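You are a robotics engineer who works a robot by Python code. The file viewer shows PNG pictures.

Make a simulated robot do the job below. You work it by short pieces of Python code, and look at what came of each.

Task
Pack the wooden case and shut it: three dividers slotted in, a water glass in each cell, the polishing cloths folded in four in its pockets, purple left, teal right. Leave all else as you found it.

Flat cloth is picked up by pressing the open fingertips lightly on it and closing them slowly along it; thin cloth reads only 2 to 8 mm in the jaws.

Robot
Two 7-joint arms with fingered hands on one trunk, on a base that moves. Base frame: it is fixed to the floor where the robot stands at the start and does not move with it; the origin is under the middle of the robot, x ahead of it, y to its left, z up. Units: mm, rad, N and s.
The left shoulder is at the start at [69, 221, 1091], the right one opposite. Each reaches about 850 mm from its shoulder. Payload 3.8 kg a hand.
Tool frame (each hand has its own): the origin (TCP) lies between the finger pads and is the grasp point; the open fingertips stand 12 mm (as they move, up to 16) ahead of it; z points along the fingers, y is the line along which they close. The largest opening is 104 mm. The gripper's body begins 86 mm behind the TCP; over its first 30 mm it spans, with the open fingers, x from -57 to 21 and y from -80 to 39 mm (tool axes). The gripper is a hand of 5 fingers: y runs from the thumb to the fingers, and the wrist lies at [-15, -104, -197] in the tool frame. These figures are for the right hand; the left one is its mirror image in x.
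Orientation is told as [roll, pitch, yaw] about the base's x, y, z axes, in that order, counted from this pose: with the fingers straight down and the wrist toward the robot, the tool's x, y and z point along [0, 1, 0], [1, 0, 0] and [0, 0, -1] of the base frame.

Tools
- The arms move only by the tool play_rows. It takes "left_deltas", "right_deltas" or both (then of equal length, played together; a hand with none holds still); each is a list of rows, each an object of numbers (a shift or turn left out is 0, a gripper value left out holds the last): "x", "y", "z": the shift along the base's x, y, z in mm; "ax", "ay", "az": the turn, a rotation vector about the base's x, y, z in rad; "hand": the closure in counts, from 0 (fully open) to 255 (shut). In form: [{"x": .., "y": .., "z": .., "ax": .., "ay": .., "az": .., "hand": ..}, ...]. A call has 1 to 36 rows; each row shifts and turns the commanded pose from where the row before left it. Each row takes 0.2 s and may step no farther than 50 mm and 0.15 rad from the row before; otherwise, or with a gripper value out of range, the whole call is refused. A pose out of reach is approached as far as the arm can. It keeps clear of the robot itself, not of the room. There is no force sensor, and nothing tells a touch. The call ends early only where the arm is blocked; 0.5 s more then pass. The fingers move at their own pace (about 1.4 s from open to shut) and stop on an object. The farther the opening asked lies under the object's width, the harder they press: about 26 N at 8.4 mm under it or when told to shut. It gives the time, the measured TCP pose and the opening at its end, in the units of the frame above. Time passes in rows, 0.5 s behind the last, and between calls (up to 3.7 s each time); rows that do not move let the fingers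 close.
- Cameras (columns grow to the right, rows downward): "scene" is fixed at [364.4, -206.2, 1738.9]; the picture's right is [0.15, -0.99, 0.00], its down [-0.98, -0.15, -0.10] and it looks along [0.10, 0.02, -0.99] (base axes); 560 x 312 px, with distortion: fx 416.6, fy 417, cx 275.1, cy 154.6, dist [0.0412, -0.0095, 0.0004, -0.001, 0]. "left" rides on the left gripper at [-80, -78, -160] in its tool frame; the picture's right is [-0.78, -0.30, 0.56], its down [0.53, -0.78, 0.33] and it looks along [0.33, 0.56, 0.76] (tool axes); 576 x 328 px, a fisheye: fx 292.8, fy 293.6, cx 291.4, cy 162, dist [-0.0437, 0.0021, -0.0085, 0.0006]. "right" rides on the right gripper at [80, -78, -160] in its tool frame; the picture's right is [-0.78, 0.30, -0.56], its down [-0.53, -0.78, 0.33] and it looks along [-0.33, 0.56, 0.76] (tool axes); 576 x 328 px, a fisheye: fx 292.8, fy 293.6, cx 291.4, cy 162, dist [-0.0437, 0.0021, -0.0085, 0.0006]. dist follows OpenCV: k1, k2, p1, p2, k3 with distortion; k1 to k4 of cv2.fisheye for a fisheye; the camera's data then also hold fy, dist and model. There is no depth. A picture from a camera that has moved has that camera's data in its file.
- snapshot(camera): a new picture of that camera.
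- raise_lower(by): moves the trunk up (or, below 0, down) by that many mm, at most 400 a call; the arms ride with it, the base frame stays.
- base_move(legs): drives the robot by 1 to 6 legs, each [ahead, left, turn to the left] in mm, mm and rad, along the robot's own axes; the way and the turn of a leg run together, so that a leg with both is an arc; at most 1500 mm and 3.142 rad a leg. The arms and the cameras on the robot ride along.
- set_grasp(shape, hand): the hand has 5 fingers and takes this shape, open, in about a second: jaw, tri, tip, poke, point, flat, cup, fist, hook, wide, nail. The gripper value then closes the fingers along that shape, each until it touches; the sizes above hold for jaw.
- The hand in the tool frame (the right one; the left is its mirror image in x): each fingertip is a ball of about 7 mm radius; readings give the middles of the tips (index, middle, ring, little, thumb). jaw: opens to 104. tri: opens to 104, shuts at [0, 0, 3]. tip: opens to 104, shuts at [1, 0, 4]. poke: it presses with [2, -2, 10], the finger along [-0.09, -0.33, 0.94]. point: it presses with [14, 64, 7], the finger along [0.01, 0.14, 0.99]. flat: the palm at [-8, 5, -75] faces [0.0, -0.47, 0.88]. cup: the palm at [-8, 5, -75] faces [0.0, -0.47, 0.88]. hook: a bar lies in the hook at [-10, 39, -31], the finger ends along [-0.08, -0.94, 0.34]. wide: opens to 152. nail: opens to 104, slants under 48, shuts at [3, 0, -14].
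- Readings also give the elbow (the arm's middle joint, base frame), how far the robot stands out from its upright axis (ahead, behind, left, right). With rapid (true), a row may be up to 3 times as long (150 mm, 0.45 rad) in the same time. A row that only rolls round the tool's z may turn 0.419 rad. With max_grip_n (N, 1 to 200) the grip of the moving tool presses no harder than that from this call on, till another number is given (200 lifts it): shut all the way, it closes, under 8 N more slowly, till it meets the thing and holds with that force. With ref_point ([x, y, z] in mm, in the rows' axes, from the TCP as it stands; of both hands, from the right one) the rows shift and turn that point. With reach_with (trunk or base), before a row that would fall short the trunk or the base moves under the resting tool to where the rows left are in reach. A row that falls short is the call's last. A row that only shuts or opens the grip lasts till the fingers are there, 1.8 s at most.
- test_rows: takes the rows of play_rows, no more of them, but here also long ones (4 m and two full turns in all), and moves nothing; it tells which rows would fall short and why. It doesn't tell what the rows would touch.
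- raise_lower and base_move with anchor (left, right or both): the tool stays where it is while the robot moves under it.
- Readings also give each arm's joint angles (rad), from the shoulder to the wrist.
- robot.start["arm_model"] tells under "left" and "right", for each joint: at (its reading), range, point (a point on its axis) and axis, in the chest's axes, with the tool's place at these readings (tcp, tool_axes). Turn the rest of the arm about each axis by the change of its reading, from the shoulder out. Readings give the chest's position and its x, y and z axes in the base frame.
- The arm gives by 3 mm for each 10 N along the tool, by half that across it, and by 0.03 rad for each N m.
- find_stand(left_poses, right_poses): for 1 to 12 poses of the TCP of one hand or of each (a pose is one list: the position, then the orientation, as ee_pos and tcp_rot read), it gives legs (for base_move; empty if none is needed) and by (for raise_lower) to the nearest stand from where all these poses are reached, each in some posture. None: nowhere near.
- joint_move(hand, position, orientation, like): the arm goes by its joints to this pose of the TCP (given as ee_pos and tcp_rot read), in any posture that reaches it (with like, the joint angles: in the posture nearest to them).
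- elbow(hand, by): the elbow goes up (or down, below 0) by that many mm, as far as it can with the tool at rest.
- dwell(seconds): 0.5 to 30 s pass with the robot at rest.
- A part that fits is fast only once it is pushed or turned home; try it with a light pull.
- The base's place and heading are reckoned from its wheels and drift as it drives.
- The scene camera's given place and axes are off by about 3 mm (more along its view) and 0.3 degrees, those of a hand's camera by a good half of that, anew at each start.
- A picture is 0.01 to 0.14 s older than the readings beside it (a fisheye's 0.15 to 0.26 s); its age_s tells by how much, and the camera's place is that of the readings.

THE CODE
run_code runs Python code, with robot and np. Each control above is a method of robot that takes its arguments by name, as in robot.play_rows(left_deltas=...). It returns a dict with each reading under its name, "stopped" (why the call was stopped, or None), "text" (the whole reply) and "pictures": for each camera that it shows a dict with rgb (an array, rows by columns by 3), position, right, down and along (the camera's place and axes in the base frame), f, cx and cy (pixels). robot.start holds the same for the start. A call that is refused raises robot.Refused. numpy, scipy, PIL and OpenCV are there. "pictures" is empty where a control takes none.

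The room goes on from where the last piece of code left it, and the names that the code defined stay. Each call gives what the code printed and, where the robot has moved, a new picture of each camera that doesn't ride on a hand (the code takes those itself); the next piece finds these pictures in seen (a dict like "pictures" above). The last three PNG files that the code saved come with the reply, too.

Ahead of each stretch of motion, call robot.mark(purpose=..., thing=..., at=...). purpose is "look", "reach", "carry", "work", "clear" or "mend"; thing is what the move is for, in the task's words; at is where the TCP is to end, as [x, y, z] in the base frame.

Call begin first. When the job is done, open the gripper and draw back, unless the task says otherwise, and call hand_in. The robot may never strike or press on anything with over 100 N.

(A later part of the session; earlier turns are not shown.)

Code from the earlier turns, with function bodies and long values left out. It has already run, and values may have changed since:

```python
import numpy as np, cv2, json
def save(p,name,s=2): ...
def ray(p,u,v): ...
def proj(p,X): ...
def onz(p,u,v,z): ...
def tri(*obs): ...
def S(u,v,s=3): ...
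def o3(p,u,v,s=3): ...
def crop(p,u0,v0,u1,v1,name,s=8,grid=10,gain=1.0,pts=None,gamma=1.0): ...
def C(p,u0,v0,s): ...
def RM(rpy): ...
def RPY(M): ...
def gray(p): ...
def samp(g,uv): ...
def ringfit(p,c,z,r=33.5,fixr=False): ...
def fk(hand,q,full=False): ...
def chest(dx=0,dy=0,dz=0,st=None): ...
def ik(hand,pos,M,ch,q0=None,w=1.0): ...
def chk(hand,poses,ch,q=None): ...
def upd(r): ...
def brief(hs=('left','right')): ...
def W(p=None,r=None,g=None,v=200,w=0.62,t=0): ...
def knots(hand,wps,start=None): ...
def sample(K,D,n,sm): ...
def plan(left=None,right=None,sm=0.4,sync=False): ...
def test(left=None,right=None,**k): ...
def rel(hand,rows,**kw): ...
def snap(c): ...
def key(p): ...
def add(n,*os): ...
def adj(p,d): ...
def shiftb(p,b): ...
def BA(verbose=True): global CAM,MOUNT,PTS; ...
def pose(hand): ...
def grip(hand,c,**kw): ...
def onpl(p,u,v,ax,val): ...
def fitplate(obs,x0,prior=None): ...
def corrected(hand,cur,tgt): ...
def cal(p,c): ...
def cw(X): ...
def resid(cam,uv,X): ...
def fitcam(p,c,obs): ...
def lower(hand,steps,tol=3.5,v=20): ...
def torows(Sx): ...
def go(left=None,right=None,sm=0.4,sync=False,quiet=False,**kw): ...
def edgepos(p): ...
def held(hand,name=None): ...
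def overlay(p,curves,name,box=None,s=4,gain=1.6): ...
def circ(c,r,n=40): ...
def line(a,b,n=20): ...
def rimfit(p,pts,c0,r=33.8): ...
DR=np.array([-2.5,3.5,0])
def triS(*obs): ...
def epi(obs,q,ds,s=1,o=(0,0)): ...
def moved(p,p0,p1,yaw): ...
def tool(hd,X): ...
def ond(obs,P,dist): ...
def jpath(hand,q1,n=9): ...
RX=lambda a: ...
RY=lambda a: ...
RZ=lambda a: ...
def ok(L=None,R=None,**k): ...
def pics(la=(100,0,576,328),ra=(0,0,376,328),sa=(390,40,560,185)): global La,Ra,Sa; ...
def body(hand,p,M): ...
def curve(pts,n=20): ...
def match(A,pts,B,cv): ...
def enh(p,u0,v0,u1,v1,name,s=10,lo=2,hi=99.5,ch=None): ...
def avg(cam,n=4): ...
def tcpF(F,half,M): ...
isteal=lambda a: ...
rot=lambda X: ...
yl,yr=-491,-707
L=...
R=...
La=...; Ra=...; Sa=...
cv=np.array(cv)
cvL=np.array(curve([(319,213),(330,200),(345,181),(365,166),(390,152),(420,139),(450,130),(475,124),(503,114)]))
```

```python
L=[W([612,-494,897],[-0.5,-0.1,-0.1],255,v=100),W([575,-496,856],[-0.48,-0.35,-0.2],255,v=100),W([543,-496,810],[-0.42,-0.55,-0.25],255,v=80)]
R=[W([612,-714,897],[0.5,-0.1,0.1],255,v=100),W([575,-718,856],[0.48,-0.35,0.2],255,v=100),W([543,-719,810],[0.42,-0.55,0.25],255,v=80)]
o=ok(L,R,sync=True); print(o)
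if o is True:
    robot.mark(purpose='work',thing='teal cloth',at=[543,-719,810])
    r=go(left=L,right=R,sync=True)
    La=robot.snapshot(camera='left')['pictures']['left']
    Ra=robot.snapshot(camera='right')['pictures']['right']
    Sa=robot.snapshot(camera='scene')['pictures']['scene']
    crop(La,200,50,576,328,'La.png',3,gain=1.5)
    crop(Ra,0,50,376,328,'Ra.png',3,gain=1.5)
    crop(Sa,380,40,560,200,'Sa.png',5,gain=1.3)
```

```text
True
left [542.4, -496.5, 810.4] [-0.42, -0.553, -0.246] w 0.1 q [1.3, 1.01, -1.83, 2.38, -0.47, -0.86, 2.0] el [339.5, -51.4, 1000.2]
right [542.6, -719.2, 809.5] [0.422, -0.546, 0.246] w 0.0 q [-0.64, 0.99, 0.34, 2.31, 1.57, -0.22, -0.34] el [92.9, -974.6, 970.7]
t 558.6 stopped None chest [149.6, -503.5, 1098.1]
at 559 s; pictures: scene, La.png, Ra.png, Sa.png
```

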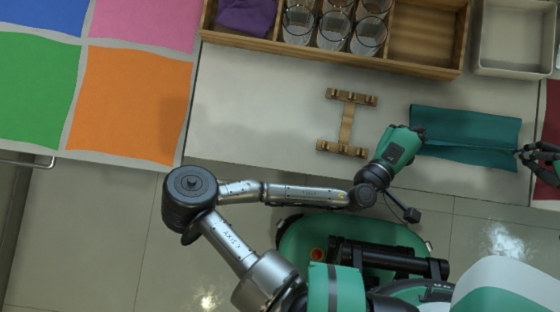

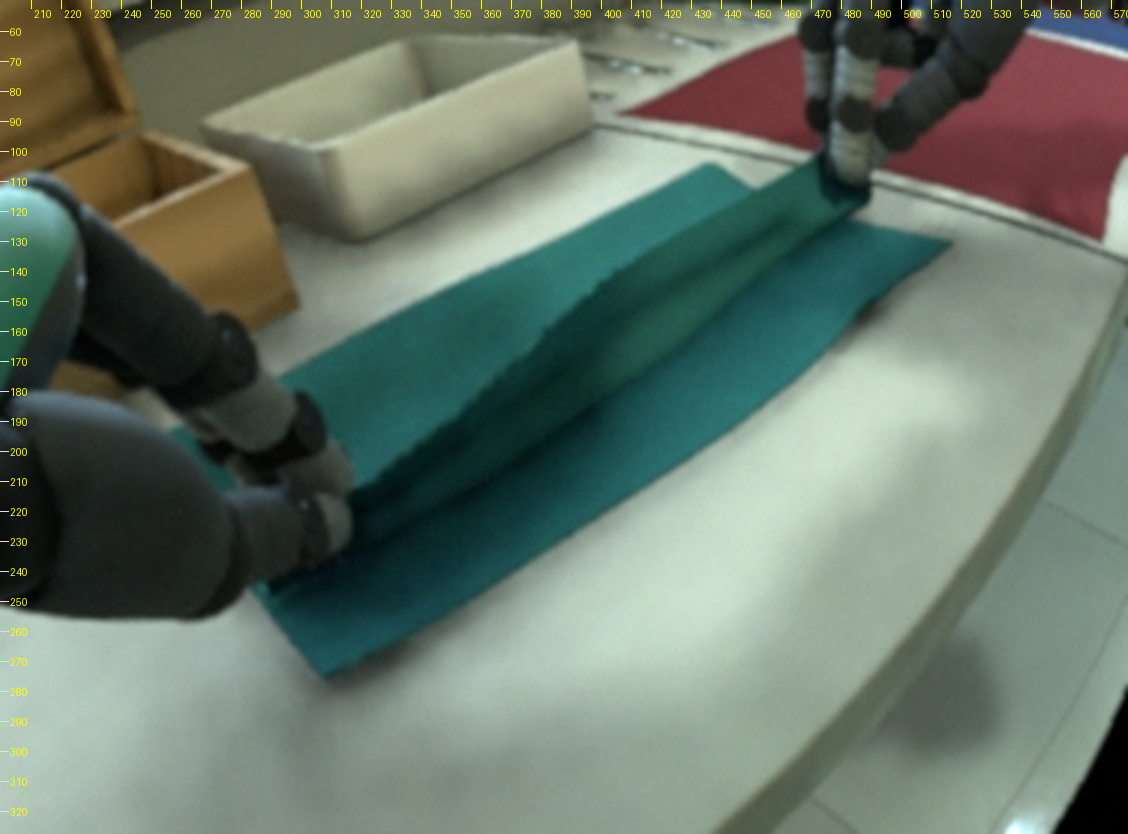

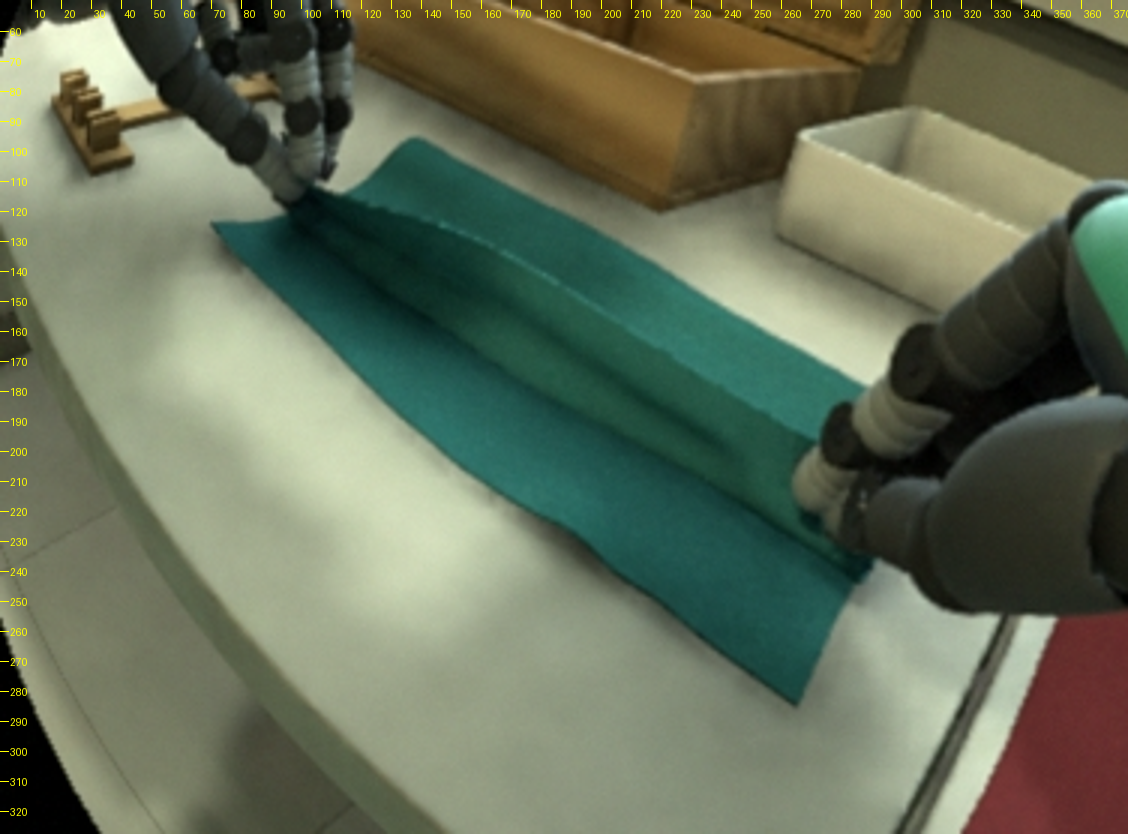

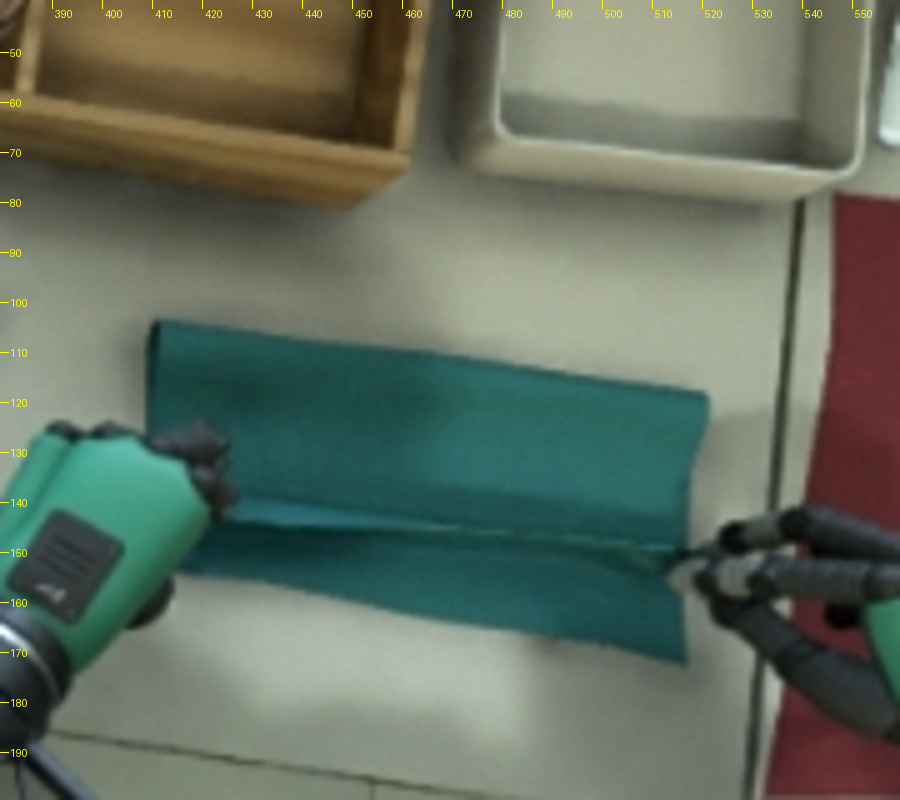

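```python
print('foldL', triS((Sa,411,104),(Ra,139,96)), onz(Sa,411,104,787)+DR)
print('foldR', triS((Sa,521,118.5),(La,436,104)), onz(Sa,521,118.5,787)+DR)
print('LL', onz(Ra,70,124,777), onz(La,308,275,777), onz(Sa,415,154.5,777)+DR)
print('LR', onz(Ra,265,284,777), onz(La,516,130,777), onz(Sa,516.5,172,777)+DR)
print('base', [onz(Ra,u,v,781).round() for u,v in [(120,142),(180,183),(250,217),(284,243)]], [onz(La,u,v,781).round() for u,v in [(290,246),(350,212),(420,168),(480,125)]])
print('top', onpl(Ra,185,144,0,548), onpl(La,395,147,0,548), onz(Sa,470,145,815)+DR)
```

```text
foldL (array([ 619.5, -477.5,  799.4]), [0.9, 0.9]) [ 623.61471534 -481.66780226  787.        ]
foldR (array([ 626.6, -730.1,  789.8]), [1.1, 1.1]) [ 626.64258984 -732.62783464  787.        ]
LL [ 524.45025034 -460.72648358  777.        ] [ 522.5813417  -483.86555452  777.        ] [ 509.72148111 -507.66385113  777.        ]
LR [ 512.67990025 -728.47151119  777.        ] [ 513.46409904 -740.86721638  777.        ] [ 504.31220481 -739.44556577  777.        ]
base [array([ 549., -536.,  781.]), array([ 551., -623.,  781.]), array([ 561., -688.,  781.]), array([ 554., -722.,  781.])] [array([ 554., -485.,  781.]), array([ 554., -539.,  781.]), array([ 553., -616.,  781.]), array([ 553., -721.,  781.])]
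top [ 548.         -623.7302817   819.20901159] [ 548.         -587.86090429  817.0201909 ] [ 543.09253715 -612.76319311  815.        ]
at 559 s; pictures: none, as the robot has not moved
```

```python
L=[W([530,-496,800],[-0.42,-0.65,-0.25],255,v=50)]
R=[W([530,-719,800],[0.42,-0.65,0.25],255,v=50)]
L2=[W([530,-496,800],[-0.42,-0.65,-0.25],200,t=0.4),W([514,-468,806],[-0.42,-0.65,-0.25],200,v=70),W([505,-445,870],[-0.35,-0.45,-0.25],170,v=150)]
R2=[W([530,-719,800],[0.42,-0.65,0.25],200,t=0.4),W([514,-749,806],[0.42,-0.65,0.25],200,v=70),W([520,-768,860],[0.35,-0.45,0.55],170,v=150)]
o=ok(L+L2,R+R2,sync=True); print(o)
if o is True:
    r=go(left=L,right=R,sync=True)
    Ra0=robot.snapshot(camera='right')['pictures']['right']
    crop(Ra0,0,50,376,328,'Ra0.png',3,gain=1.5)
```

```text
['left hand would fall short: row 9, 10, 11 (row 9: joint 4 at its end (1 is at the shoulder); short by 26.0 mm and 0.07 rad; the last pose is in reach with the trunk moved by 50.0 mm; with reach_with the robot looks for a place from which the rows are in reach)', 'left fingertips at the last pose, as now bent (base frame): [[506.0, -454.0, 870.0], [515.0, -444.0, 866.0], [491.0, -394.0, 916.0], [493.0, -381.0, 916.0], [500.0, -446.0, 864.0]]']
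False
at 563 s; pictures: scene
```

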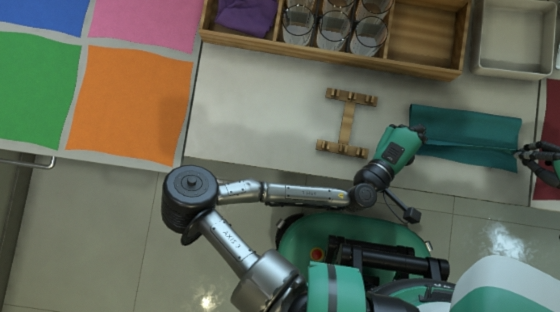

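```python
L=[W([530,-496,800],[-0.42,-0.62,-0.25],255,v=50)]
R=[W([530,-719,800],[0.42,-0.65,0.25],255,v=50)]
L2=[W([530,-496,800],[-0.42,-0.62,-0.25],200,t=0.4),W([519,-468,807],[-0.42,-0.55,-0.25],200,v=70),W([540,-435,885],[-0.35,-0.15,-0.25],170,v=150)]
R2=[W([530,-719,800],[0.42,-0.65,0.25],200,t=0.4),W([514,-749,806],[0.42,-0.65,0.25],200,v=70),W([535,-768,865],[0.3,-0.35,0.6],170,v=150)]
o=ok(L+L2,R+R2,sync=True); print(o)
if o is True:
    r=go(left=L,right=R,sync=True)
    Ra=robot.snapshot(camera='right')['pictures']['right']
    Sa=robot.snapshot(camera='scene')['pictures']['scene']
    crop(Ra,0,50,376,328,'Ra.png',3,gain=1.5)
    crop(Sa,380,80,560,200,'Sa.png',6,gain=1.3)
```

```text
['left hand would fall short: row 9, 10, 11 (row 9: joint 4 at its end (1 is at the shoulder); short by 15.0 mm and 0.07 rad; another posture of the arm reaches the last pose; with reach_with the robot looks for a place from which the rows are in reach)', 'left fingertips at the last pose, as now bent (base frame): [[540.0, -444.0, 884.0], [548.0, -434.0, 878.0], [540.0, -388.0, 937.0], [542.0, -375.0, 938.0], [533.0, -436.0, 881.0]]']
False
at 567 s; pictures: scene
```

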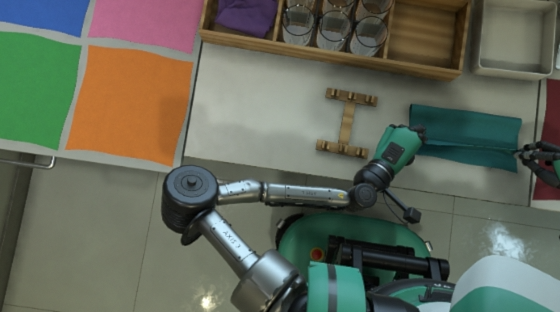

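```python
L2=[W([530,-496,800],[-0.42,-0.62,-0.25],200,t=0.4),W([523,-468,806],[-0.42,-0.45,-0.25],200,v=70),W([535,-445,835],[-0.38,-0.15,-0.25],185,v=120),W([560,-425,900],[-0.3,0.1,-0.25],170,v=150)]
R2=[W([530,-719,800],[0.42,-0.65,0.25],200,t=0.4),W([516,-749,806],[0.42,-0.6,0.25],200,v=70),W([520,-765,830],[0.38,-0.45,0.4],185,v=120),W([545,-770,875],[0.25,-0.25,0.75],170,v=150)]
o=ok(L+L2,R+R2,sync=True); print(o)
if o is True:
    r=go(left=L,right=R,sync=True)
    Ra=robot.snapshot(camera='right')['pictures']['right']
    Sa=robot.snapshot(camera='scene')['pictures']['scene']
    crop(Ra,0,50,376,328,'Ra.png',3,gain=1.5)
    crop(Sa,380,80,560,200,'Sa.png',6,gain=1.3)
```

```text
True
left [530.6, -496.2, 799.1] [-0.425, -0.623, -0.244] w 0.1 q [1.23, 1.01, -1.87, 2.37, -0.69, -0.9, 2.08] el [334.9, -50.5, 988.7]
right [530.8, -718.8, 802.1] [0.42, -0.647, 0.248] w 0.0 q [-0.61, 0.71, 0.31, 2.3, 1.82, -0.35, -0.81] el [53.7, -919.6, 923.0]
t 571.6 stopped None chest [149.5, -503.5, 1098.3]
at 572 s; pictures: scene, Ra.png, Sa.png
```

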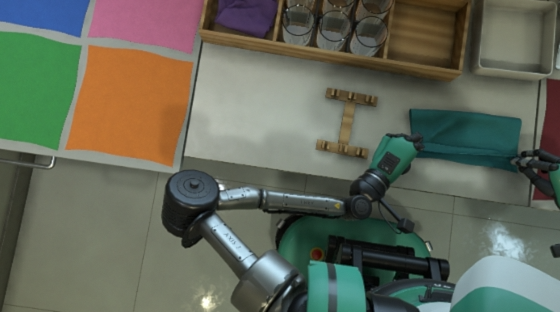

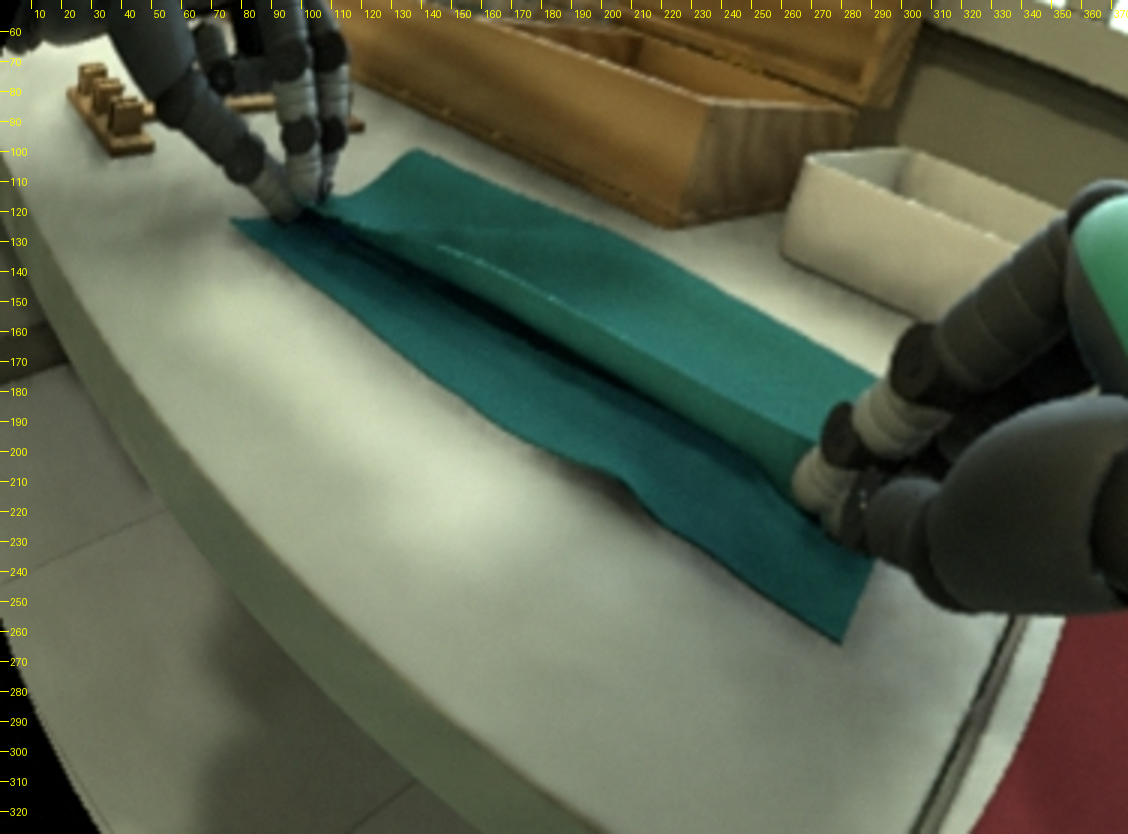

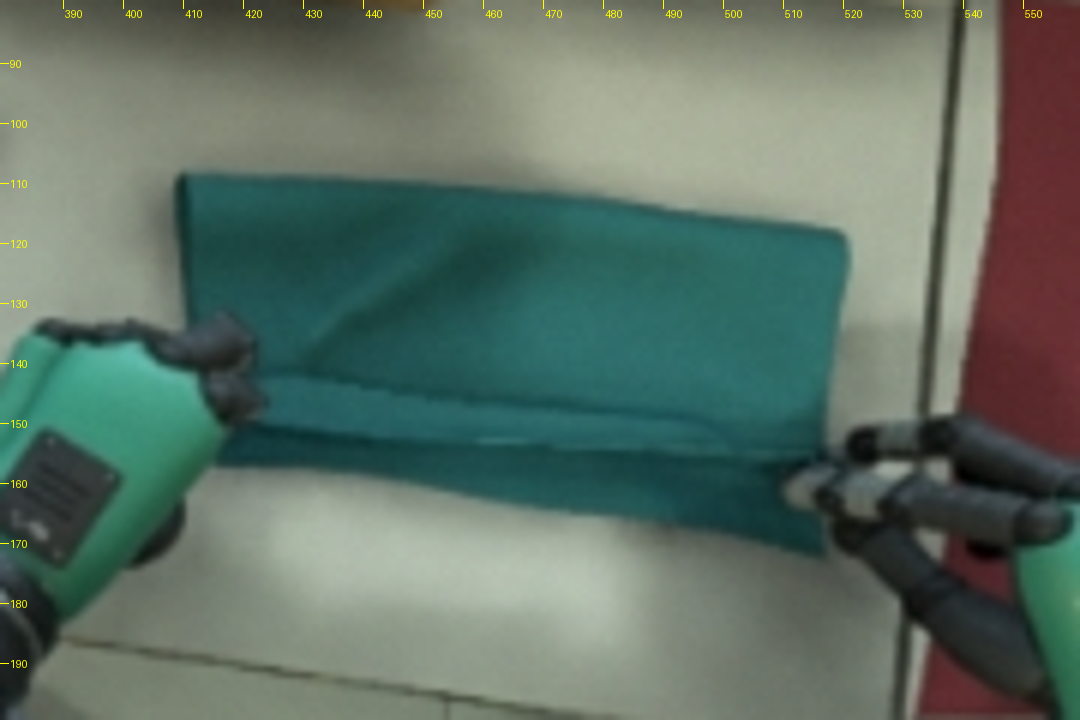

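```python
robot.mark(purpose='clear',thing='teal cloth',at=[545,-770,875])
r=go(left=L2,right=R2,sync=True)
La=robot.snapshot(camera='left')['pictures']['left']
Ra=robot.snapshot(camera='right')['pictures']['right']
Sa=robot.snapshot(camera='scene')['pictures']['scene']
crop(La,200,50,576,328,'La.png',3,gain=1.5)
crop(Ra,0,50,376,328,'Ra.png',3,gain=1.5)
crop(Sa,380,80,560,200,'Sa.png',6,gain=1.3)
```

```text
left [558.5, -425.5, 901.3] [-0.304, 0.103, -0.254] w 35.1 q [2.0, 1.07, -1.79, 2.29, 1.28, -0.97, 1.18] el [347.9, -39.6, 1124.2]
right [545.1, -770.6, 873.2] [0.248, -0.252, 0.749] w 32.6 q [-0.56, 1.3, 0.68, 2.12, 2.0, -0.87, -0.56] el [163.7, -1014.9, 1030.2]
t 575.6 stopped None chest [148.1, -504.3, 1098.4]
at 576 s; pictures: scene, La.png, Ra.png, Sa.png
```

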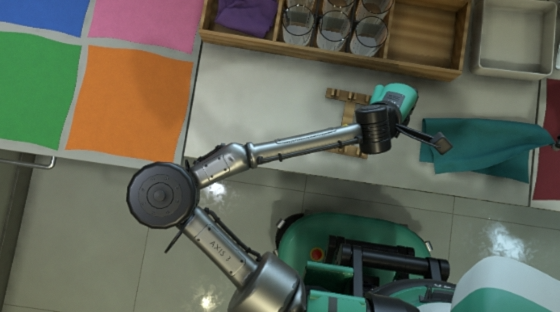

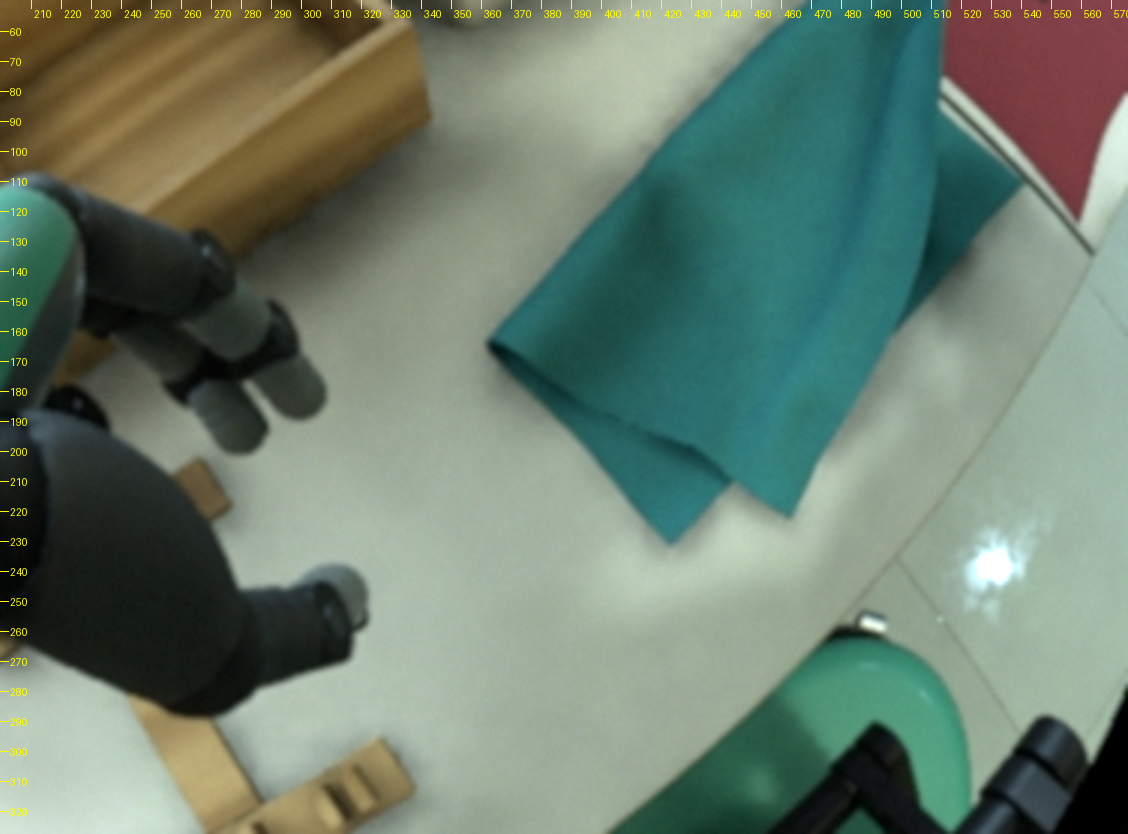

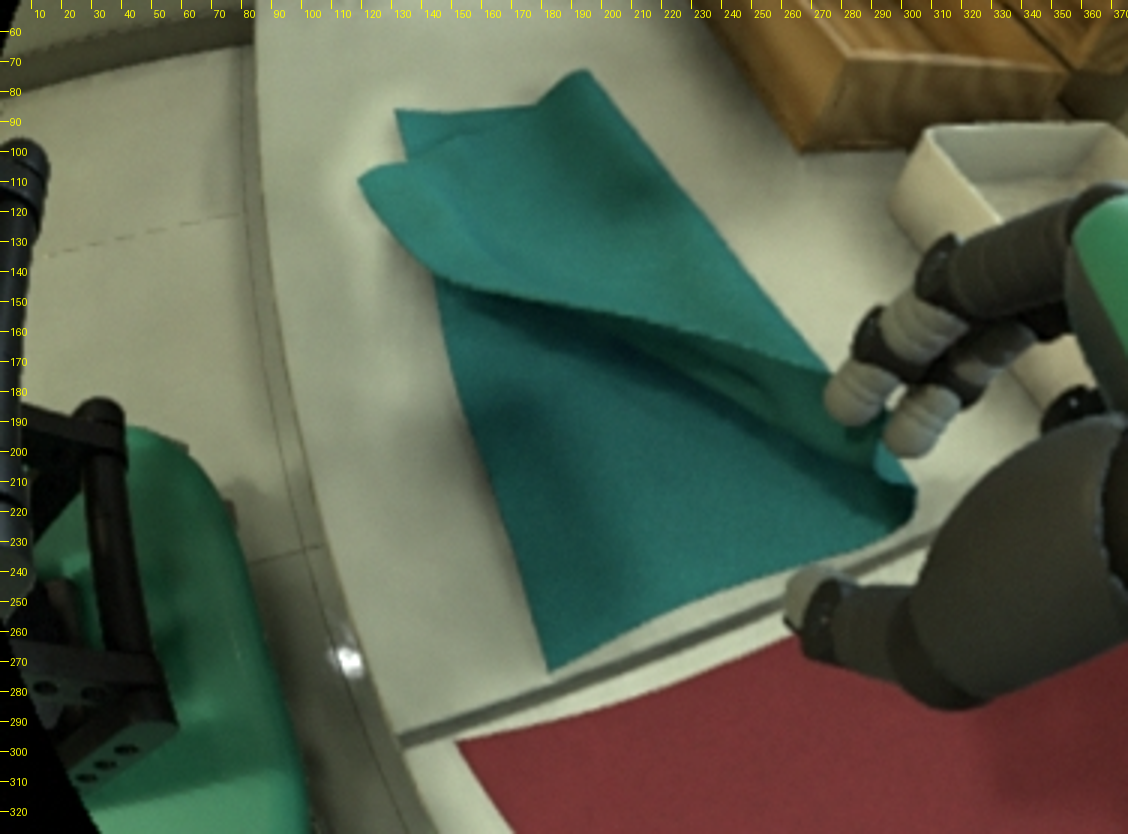

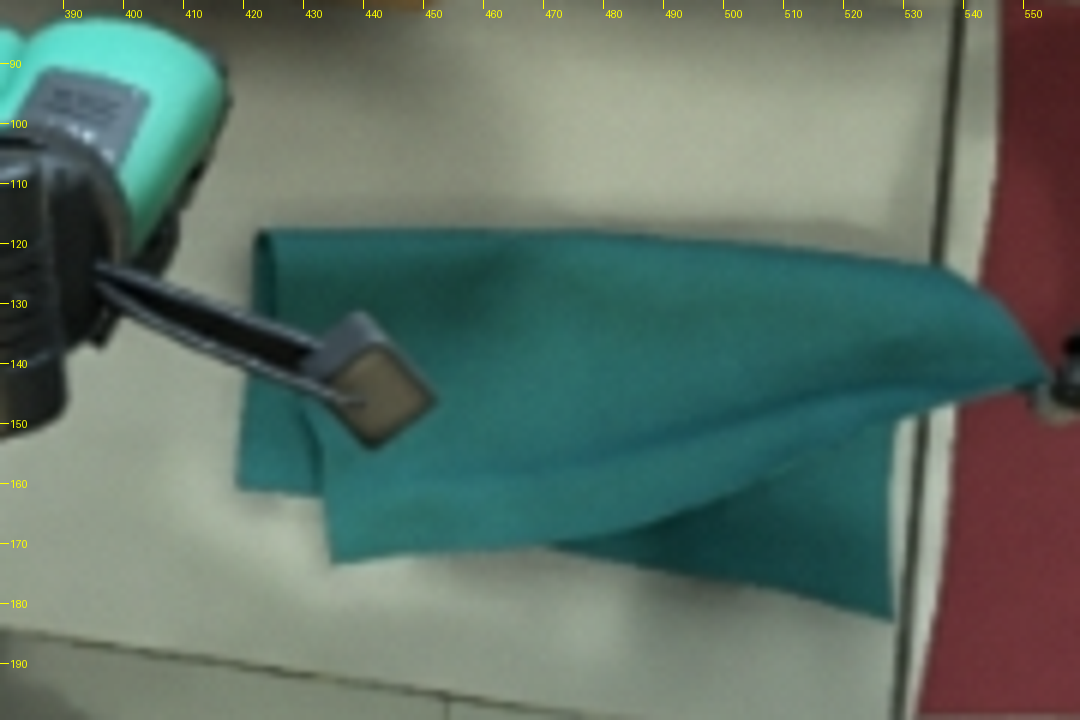

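```python
La=avg('left',3); Ra=avg('right',3); Sa=avg('scene',3)
print('UL',triS((Sa,435,173),(La,463,222),(Ra,119,110)), tri((La,463,222),(Ra,119,110)))
print('LL',triS((Sa,419,161),(La,423,231),(Ra,131,86)), tri((La,423,231),(Ra,131,86)))
print('LR',triS((Sa,528,183),(La,541,111),(Ra,183,273)), tri((La,541,111),(Ra,183,273)))
print('FL',triS((Sa,423,118),(La,362,164),(Ra,194,73)))
cvR=np.array(curve([(119,110),(130,128),(146,142),(175,149),(210,154),(245,164),(274,175)]))
for s_ in [(450,171.5),(470,170),(490,166),(510,158),(530,149)]:
    best=min(((triS((Ra,*q),(Sa,*s_))[1][0],i) for i,q in enumerate(cvR)))
    print(s_, cvR[best[1]].round(), triS((Ra,*cvR[best[1]]),(Sa,*s_)))
E=match(La,[(472,205),(484,185),(496,165),(506,140),(511,110),(513,80)],Ra,cvR)
crop(Ra,240,140,340,240,'Ra.png',10,gain=2.0)
crop(La,400,0,576,120,'La.png',6,gain=1.5)
```

```text
UL (array([ 475.8, -549.6,  780.8]), [1.1, 1.1, 0.9]) (array([ 475.9, -550.4,  781.6]), [0.7, 0.7])
LL (array([ 498.4, -509. ,  784.1]), [1.5, 0.7, 0.8]) (array([ 499.1, -509.2,  784.5]), [0.0, 0.0])
LR (array([ 485.7, -758. ,  779. ]), [1.7, 1.0, 1.5]) (array([ 486.1, -758.7,  779.9]), [0.8, 0.8])
FL (array([ 594.4, -503.5,  794.3]), [0.7, 1.5, 1.4])
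(450, 171.5) [128. 125.] (array([ 483.7, -580.6,  783. ]), [0.0, 0.0])
(470, 170) [142. 138.] (array([ 491.8, -617.9,  797.9]), [0.1, 0.1])
(490, 166) [163. 146.] (array([ 504.5, -650.5,  818.4]), [0.1, 0.1])
(510, 158) [198. 152.] (array([ 525. , -680.5,  838.5]), [0.3, 0.3])
(530, 149) [240. 162.] (array([ 547.1, -710.6,  854.8]), [0.2, 0.2])
(472, 205) [ 481. -571.  783.] 0.0 [125. 120.]
(484, 185) [ 487. -596.  788.] 0.0 [133. 131.]
(496, 165) [ 491. -619.  799.] 0.0 [142. 138.]
(506, 140) [ 501. -644.  814.] 0.4 [158. 145.]
(511, 110) [ 517. -669.  830.] 0.6 [184. 150.]
(513, 80) [ 535. -693.  846.] 0.0 [215. 156.]
at 576 s; pictures: Ra.png, La.png
```

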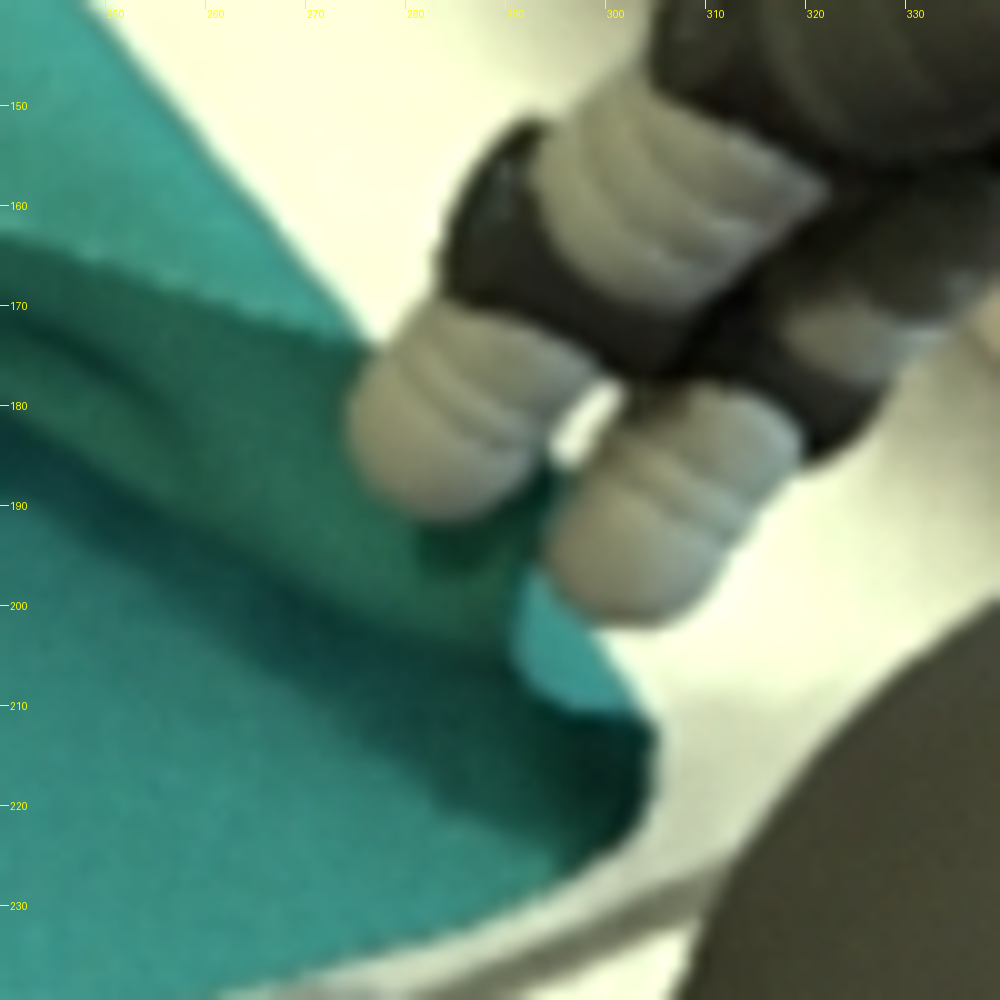

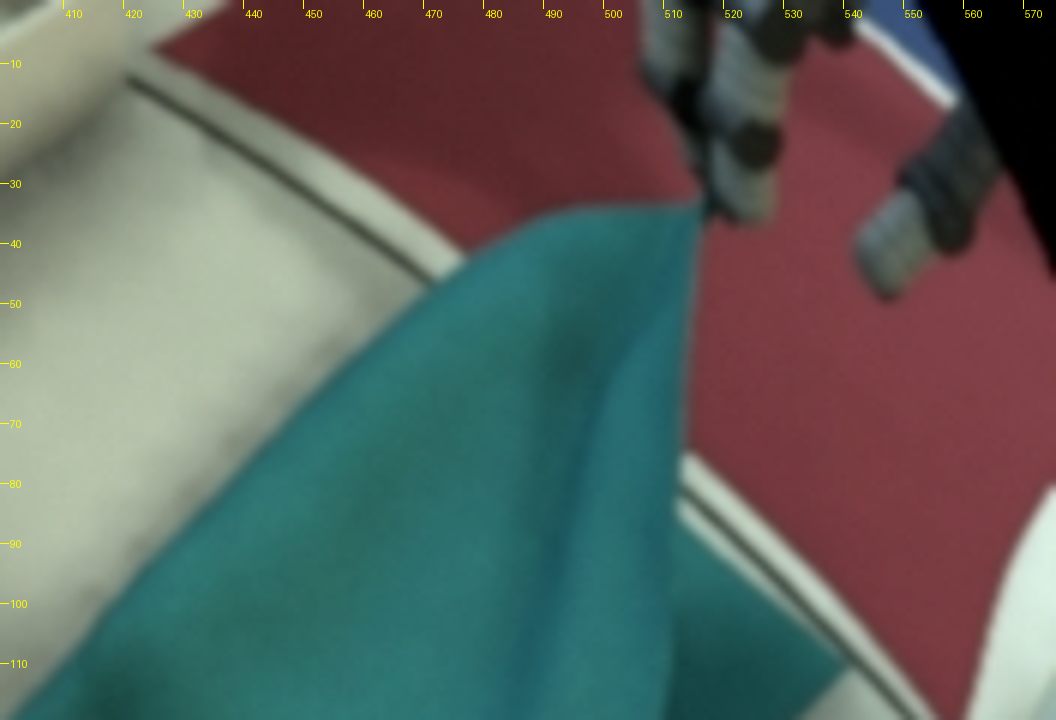

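```python
rpL=[-0.4,-0.55,-0.05]; ML=RM(rpL); print(ML.round(2))
G=np.array([504,-626,800.]); pre=G-ML[:,2]*36
L=[W([510,-560,875],[-0.38,-0.3,-0.15],185,v=170),W(pre,rpL,185,v=110)]
o=ok(L+[W(G,rpL,185)],None); print(o)
if o is True:
    robot.mark(purpose='mend',thing='teal cloth',at=G.tolist())
    r=go(left=L)
    La=robot.snapshot(camera='left')['pictures']['left']
    Ra=robot.snapshot(camera='right')['pictures']['right']
    Sa=robot.snapshot(camera='scene')['pictures']['scene']
    crop(La,200,80,500,328,'La.png',3,gain=1.5)
    crop(Ra,80,50,300,230,'Ra.png',5,gain=1.5)
```

```text
[[ 0.25  0.85  0.46]
 [ 0.91 -0.04 -0.41]
 [-0.33  0.52 -0.79]]
True
left [487.7, -611.8, 828.4] [-0.395, -0.551, -0.054] w 27.1 q [1.53, 0.25, -2.04, 2.29, -0.18, -1.69, 2.19] el [463.7, -233.7, 1008.8]
t 578.1 stopped None chest [148.3, -504.4, 1097.9]
at 578 s; pictures: scene, La.png, Ra.png
```

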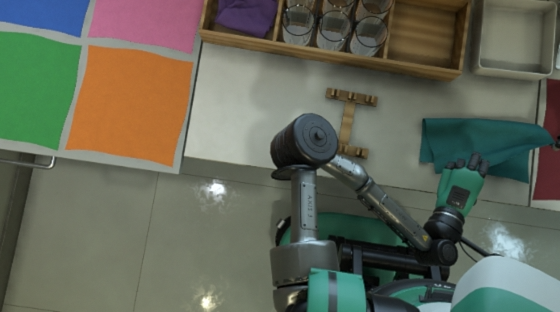

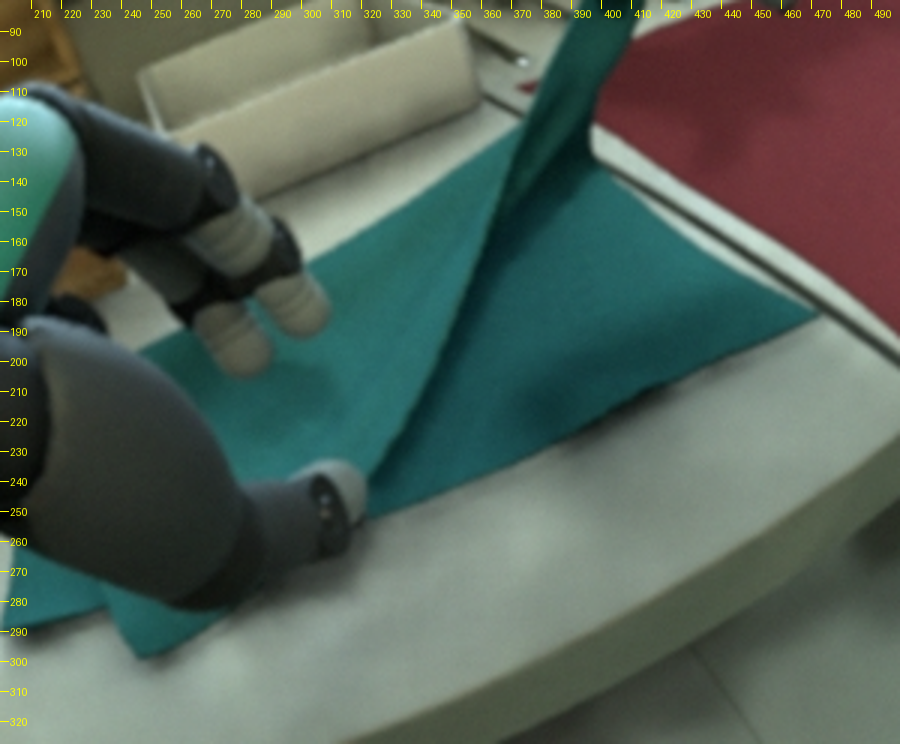

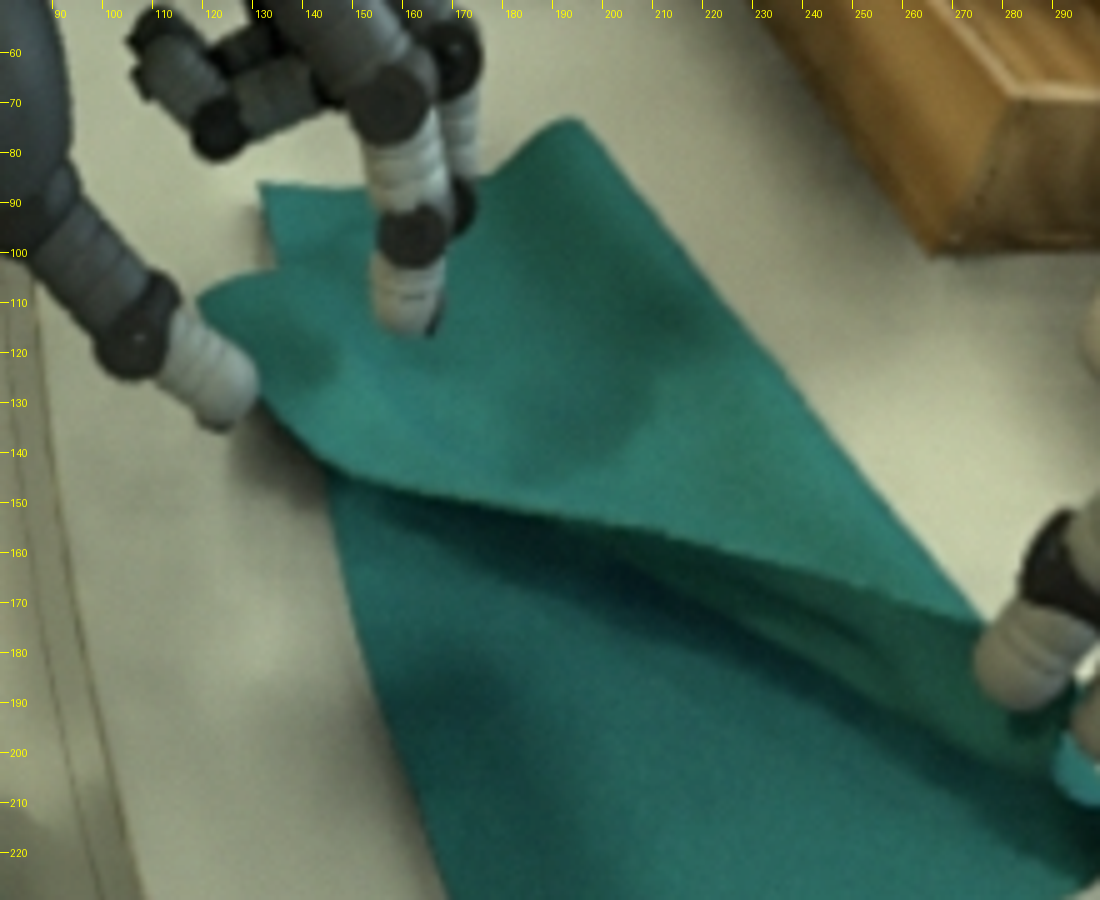

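```python
E=match(La,[(324,236),(335,220),(345,200),(353,178),(362,152)],Ra,cvR)
G=np.array([505,-629,800.])
r=go(left=[W([491,-628,803],rpL,185,v=70),W(G,rpL,185,v=50)])
Ra0=robot.snapshot(camera='right')['pictures']['right']
La0=robot.snapshot(camera='left')['pictures']['left']
crop(Ra0,100,80,240,200,'Ra0.png',7,gain=1.5)
crop(La0,240,140,400,290,'La0.png',6,gain=1.5)
```

```text
(324, 236) [ 495. -624.  797.] 3.2 [146. 142.]
(335, 220) [ 492. -636.  810.] 3.0 [146. 142.]
(345, 200) [ 488. -647.  824.] 1.0 [146. 142.]
(353, 178) [ 478. -654.  844.] 0.0 [137. 134.]
(362, 152) [ 467. -661.  864.] 0.2 [127. 124.]
left [504.4, -629.6, 801.6] [-0.399, -0.55, -0.054] w 28.7 q [1.45, 0.23, -2.02, 2.17, -0.23, -1.6, 2.17] el [457.8, -238.8, 985.1]
t 579.8 stopped None chest [147.7, -503.1, 1098.7]
at 580 s; pictures: scene, Ra0.png, La0.png
```

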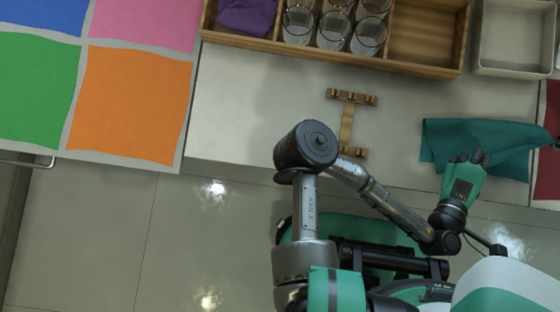

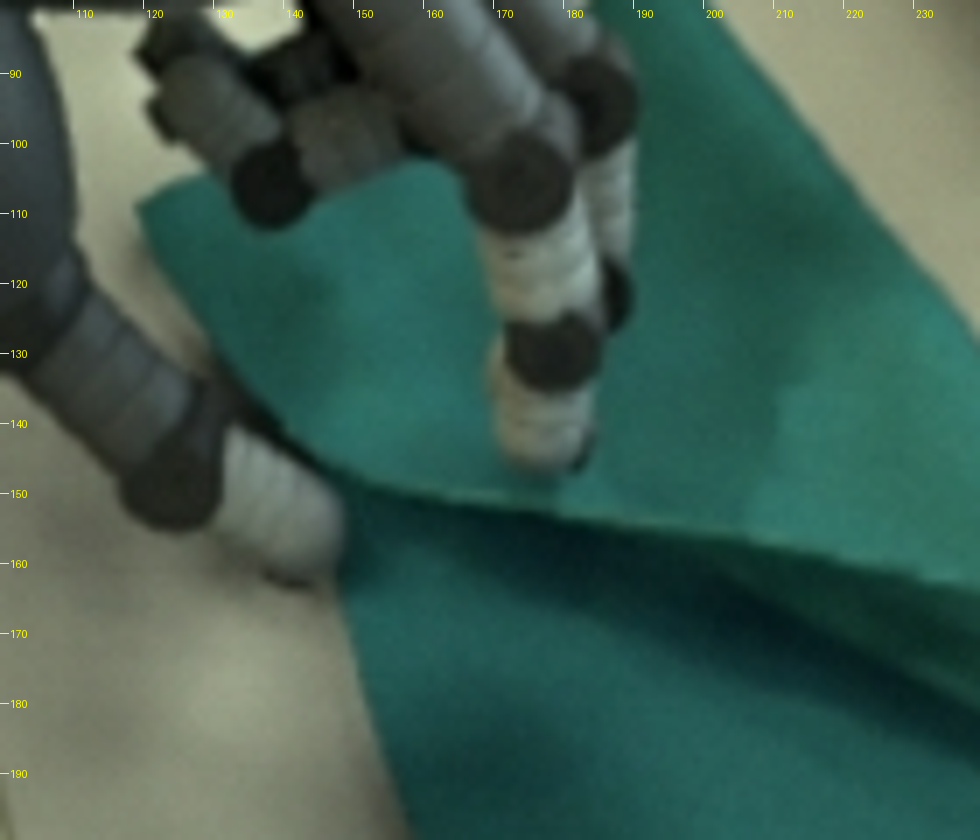

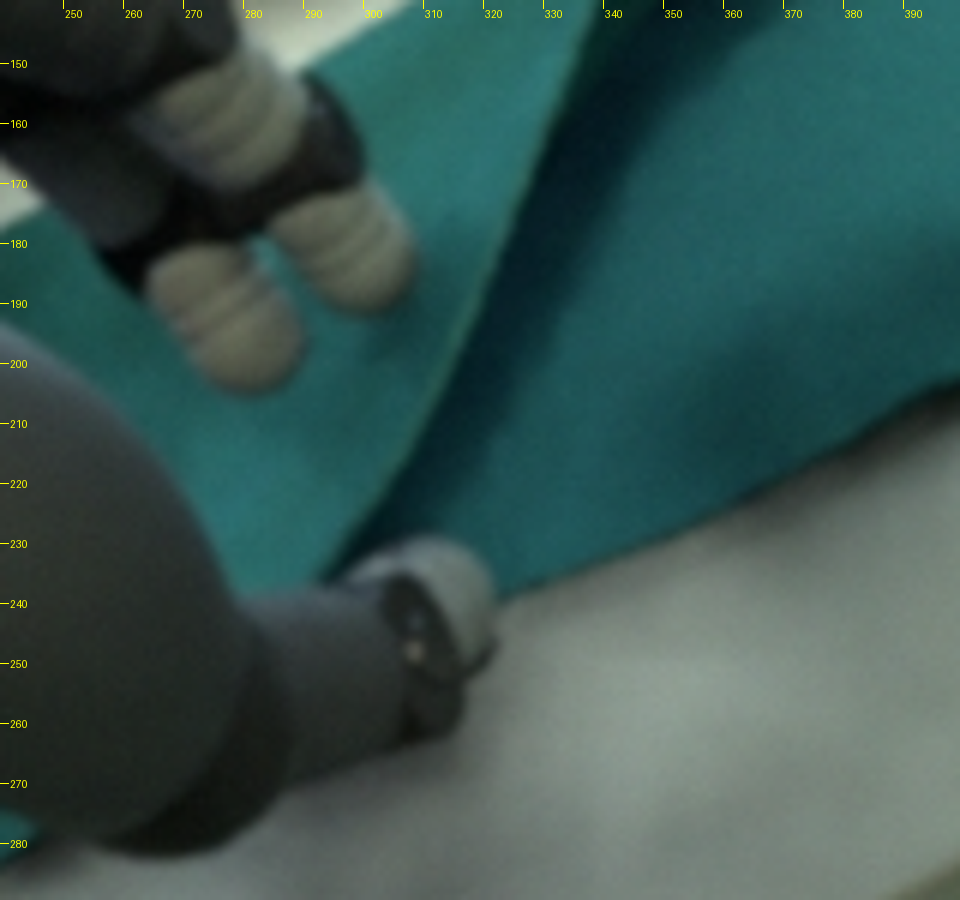

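```python
G=np.array([513,-629,800.])
r=go(left=[W(G,rpL,185,v=40)])
r=grip('left',255,max_grip_n=15)
Ra=robot.snapshot(camera='right')['pictures']['right']
La=robot.snapshot(camera='left')['pictures']['left']
crop(Ra,100,70,260,220,'Ra.png',6,gain=1.5)
crop(La,240,140,400,290,'La.png',6,gain=1.5)
```

```text
left [512.1, -629.7, 802.5] [-0.4, -0.55, -0.054] w 29.0 q [1.46, 0.24, -2.01, 2.15, -0.23, -1.58, 2.17] el [460.6, -237.5, 985.2]
t 581.1 stopped None chest [147.3, -503.0, 1098.7]
left [513.4, -630.6, 797.6] [-0.394, -0.55, -0.053] w 0.2 q [1.46, 0.24, -2.01, 2.14, -0.23, -1.58, 2.17] el [456.2, -238.9, 985.2]
t 582.3 stopped None chest [148.0, -503.1, 1098.7]
[[-9.2, 6.2, 4.8], [9.0, 3.9, 5.1], [25.3, -6.9, -55.5], [36.7, -8.1, -61.9], [-0.7, -10.6, 3.2]]
at 582 s; pictures: scene, Ra.png, La.png
```

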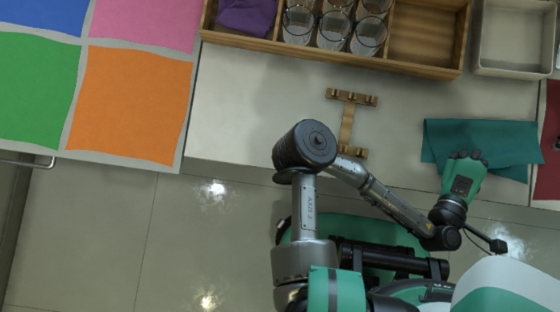

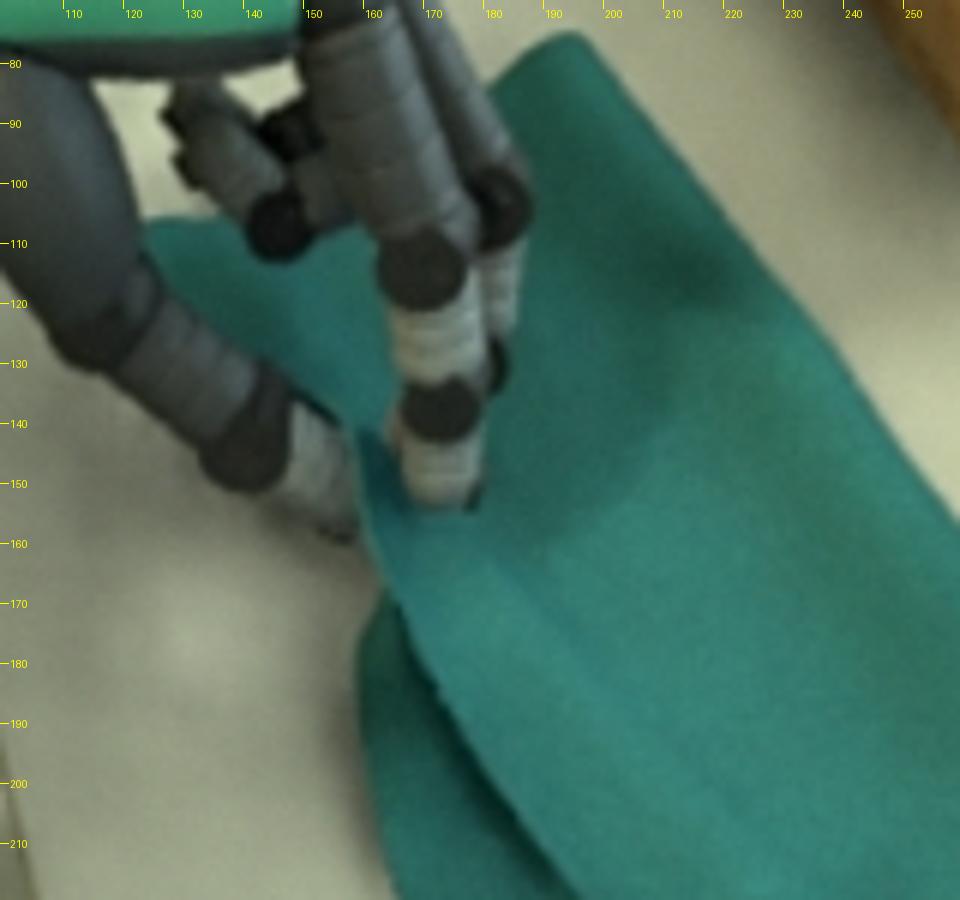

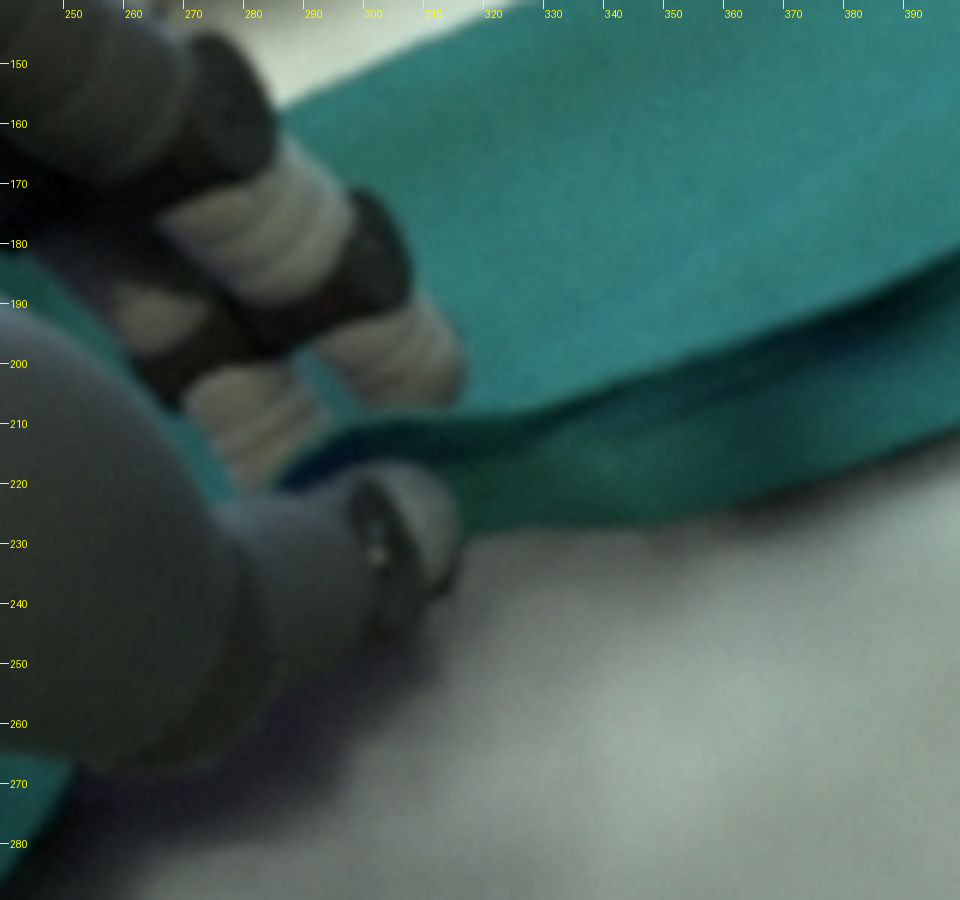

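```python
La=avg('left',4); Ra=avg('right',4); Sa=avg('scene',4)
crop(La,270,180,380,260,'La.png',10,gain=2.5)
crop(Ra,80,50,376,328,'Ra.png',3,gain=1.5)
crop(Sa,400,100,560,200,'Sa.png',7,gain=1.3)
```

```text
at 583 s; pictures: La.png, Ra.png, Sa.png
```

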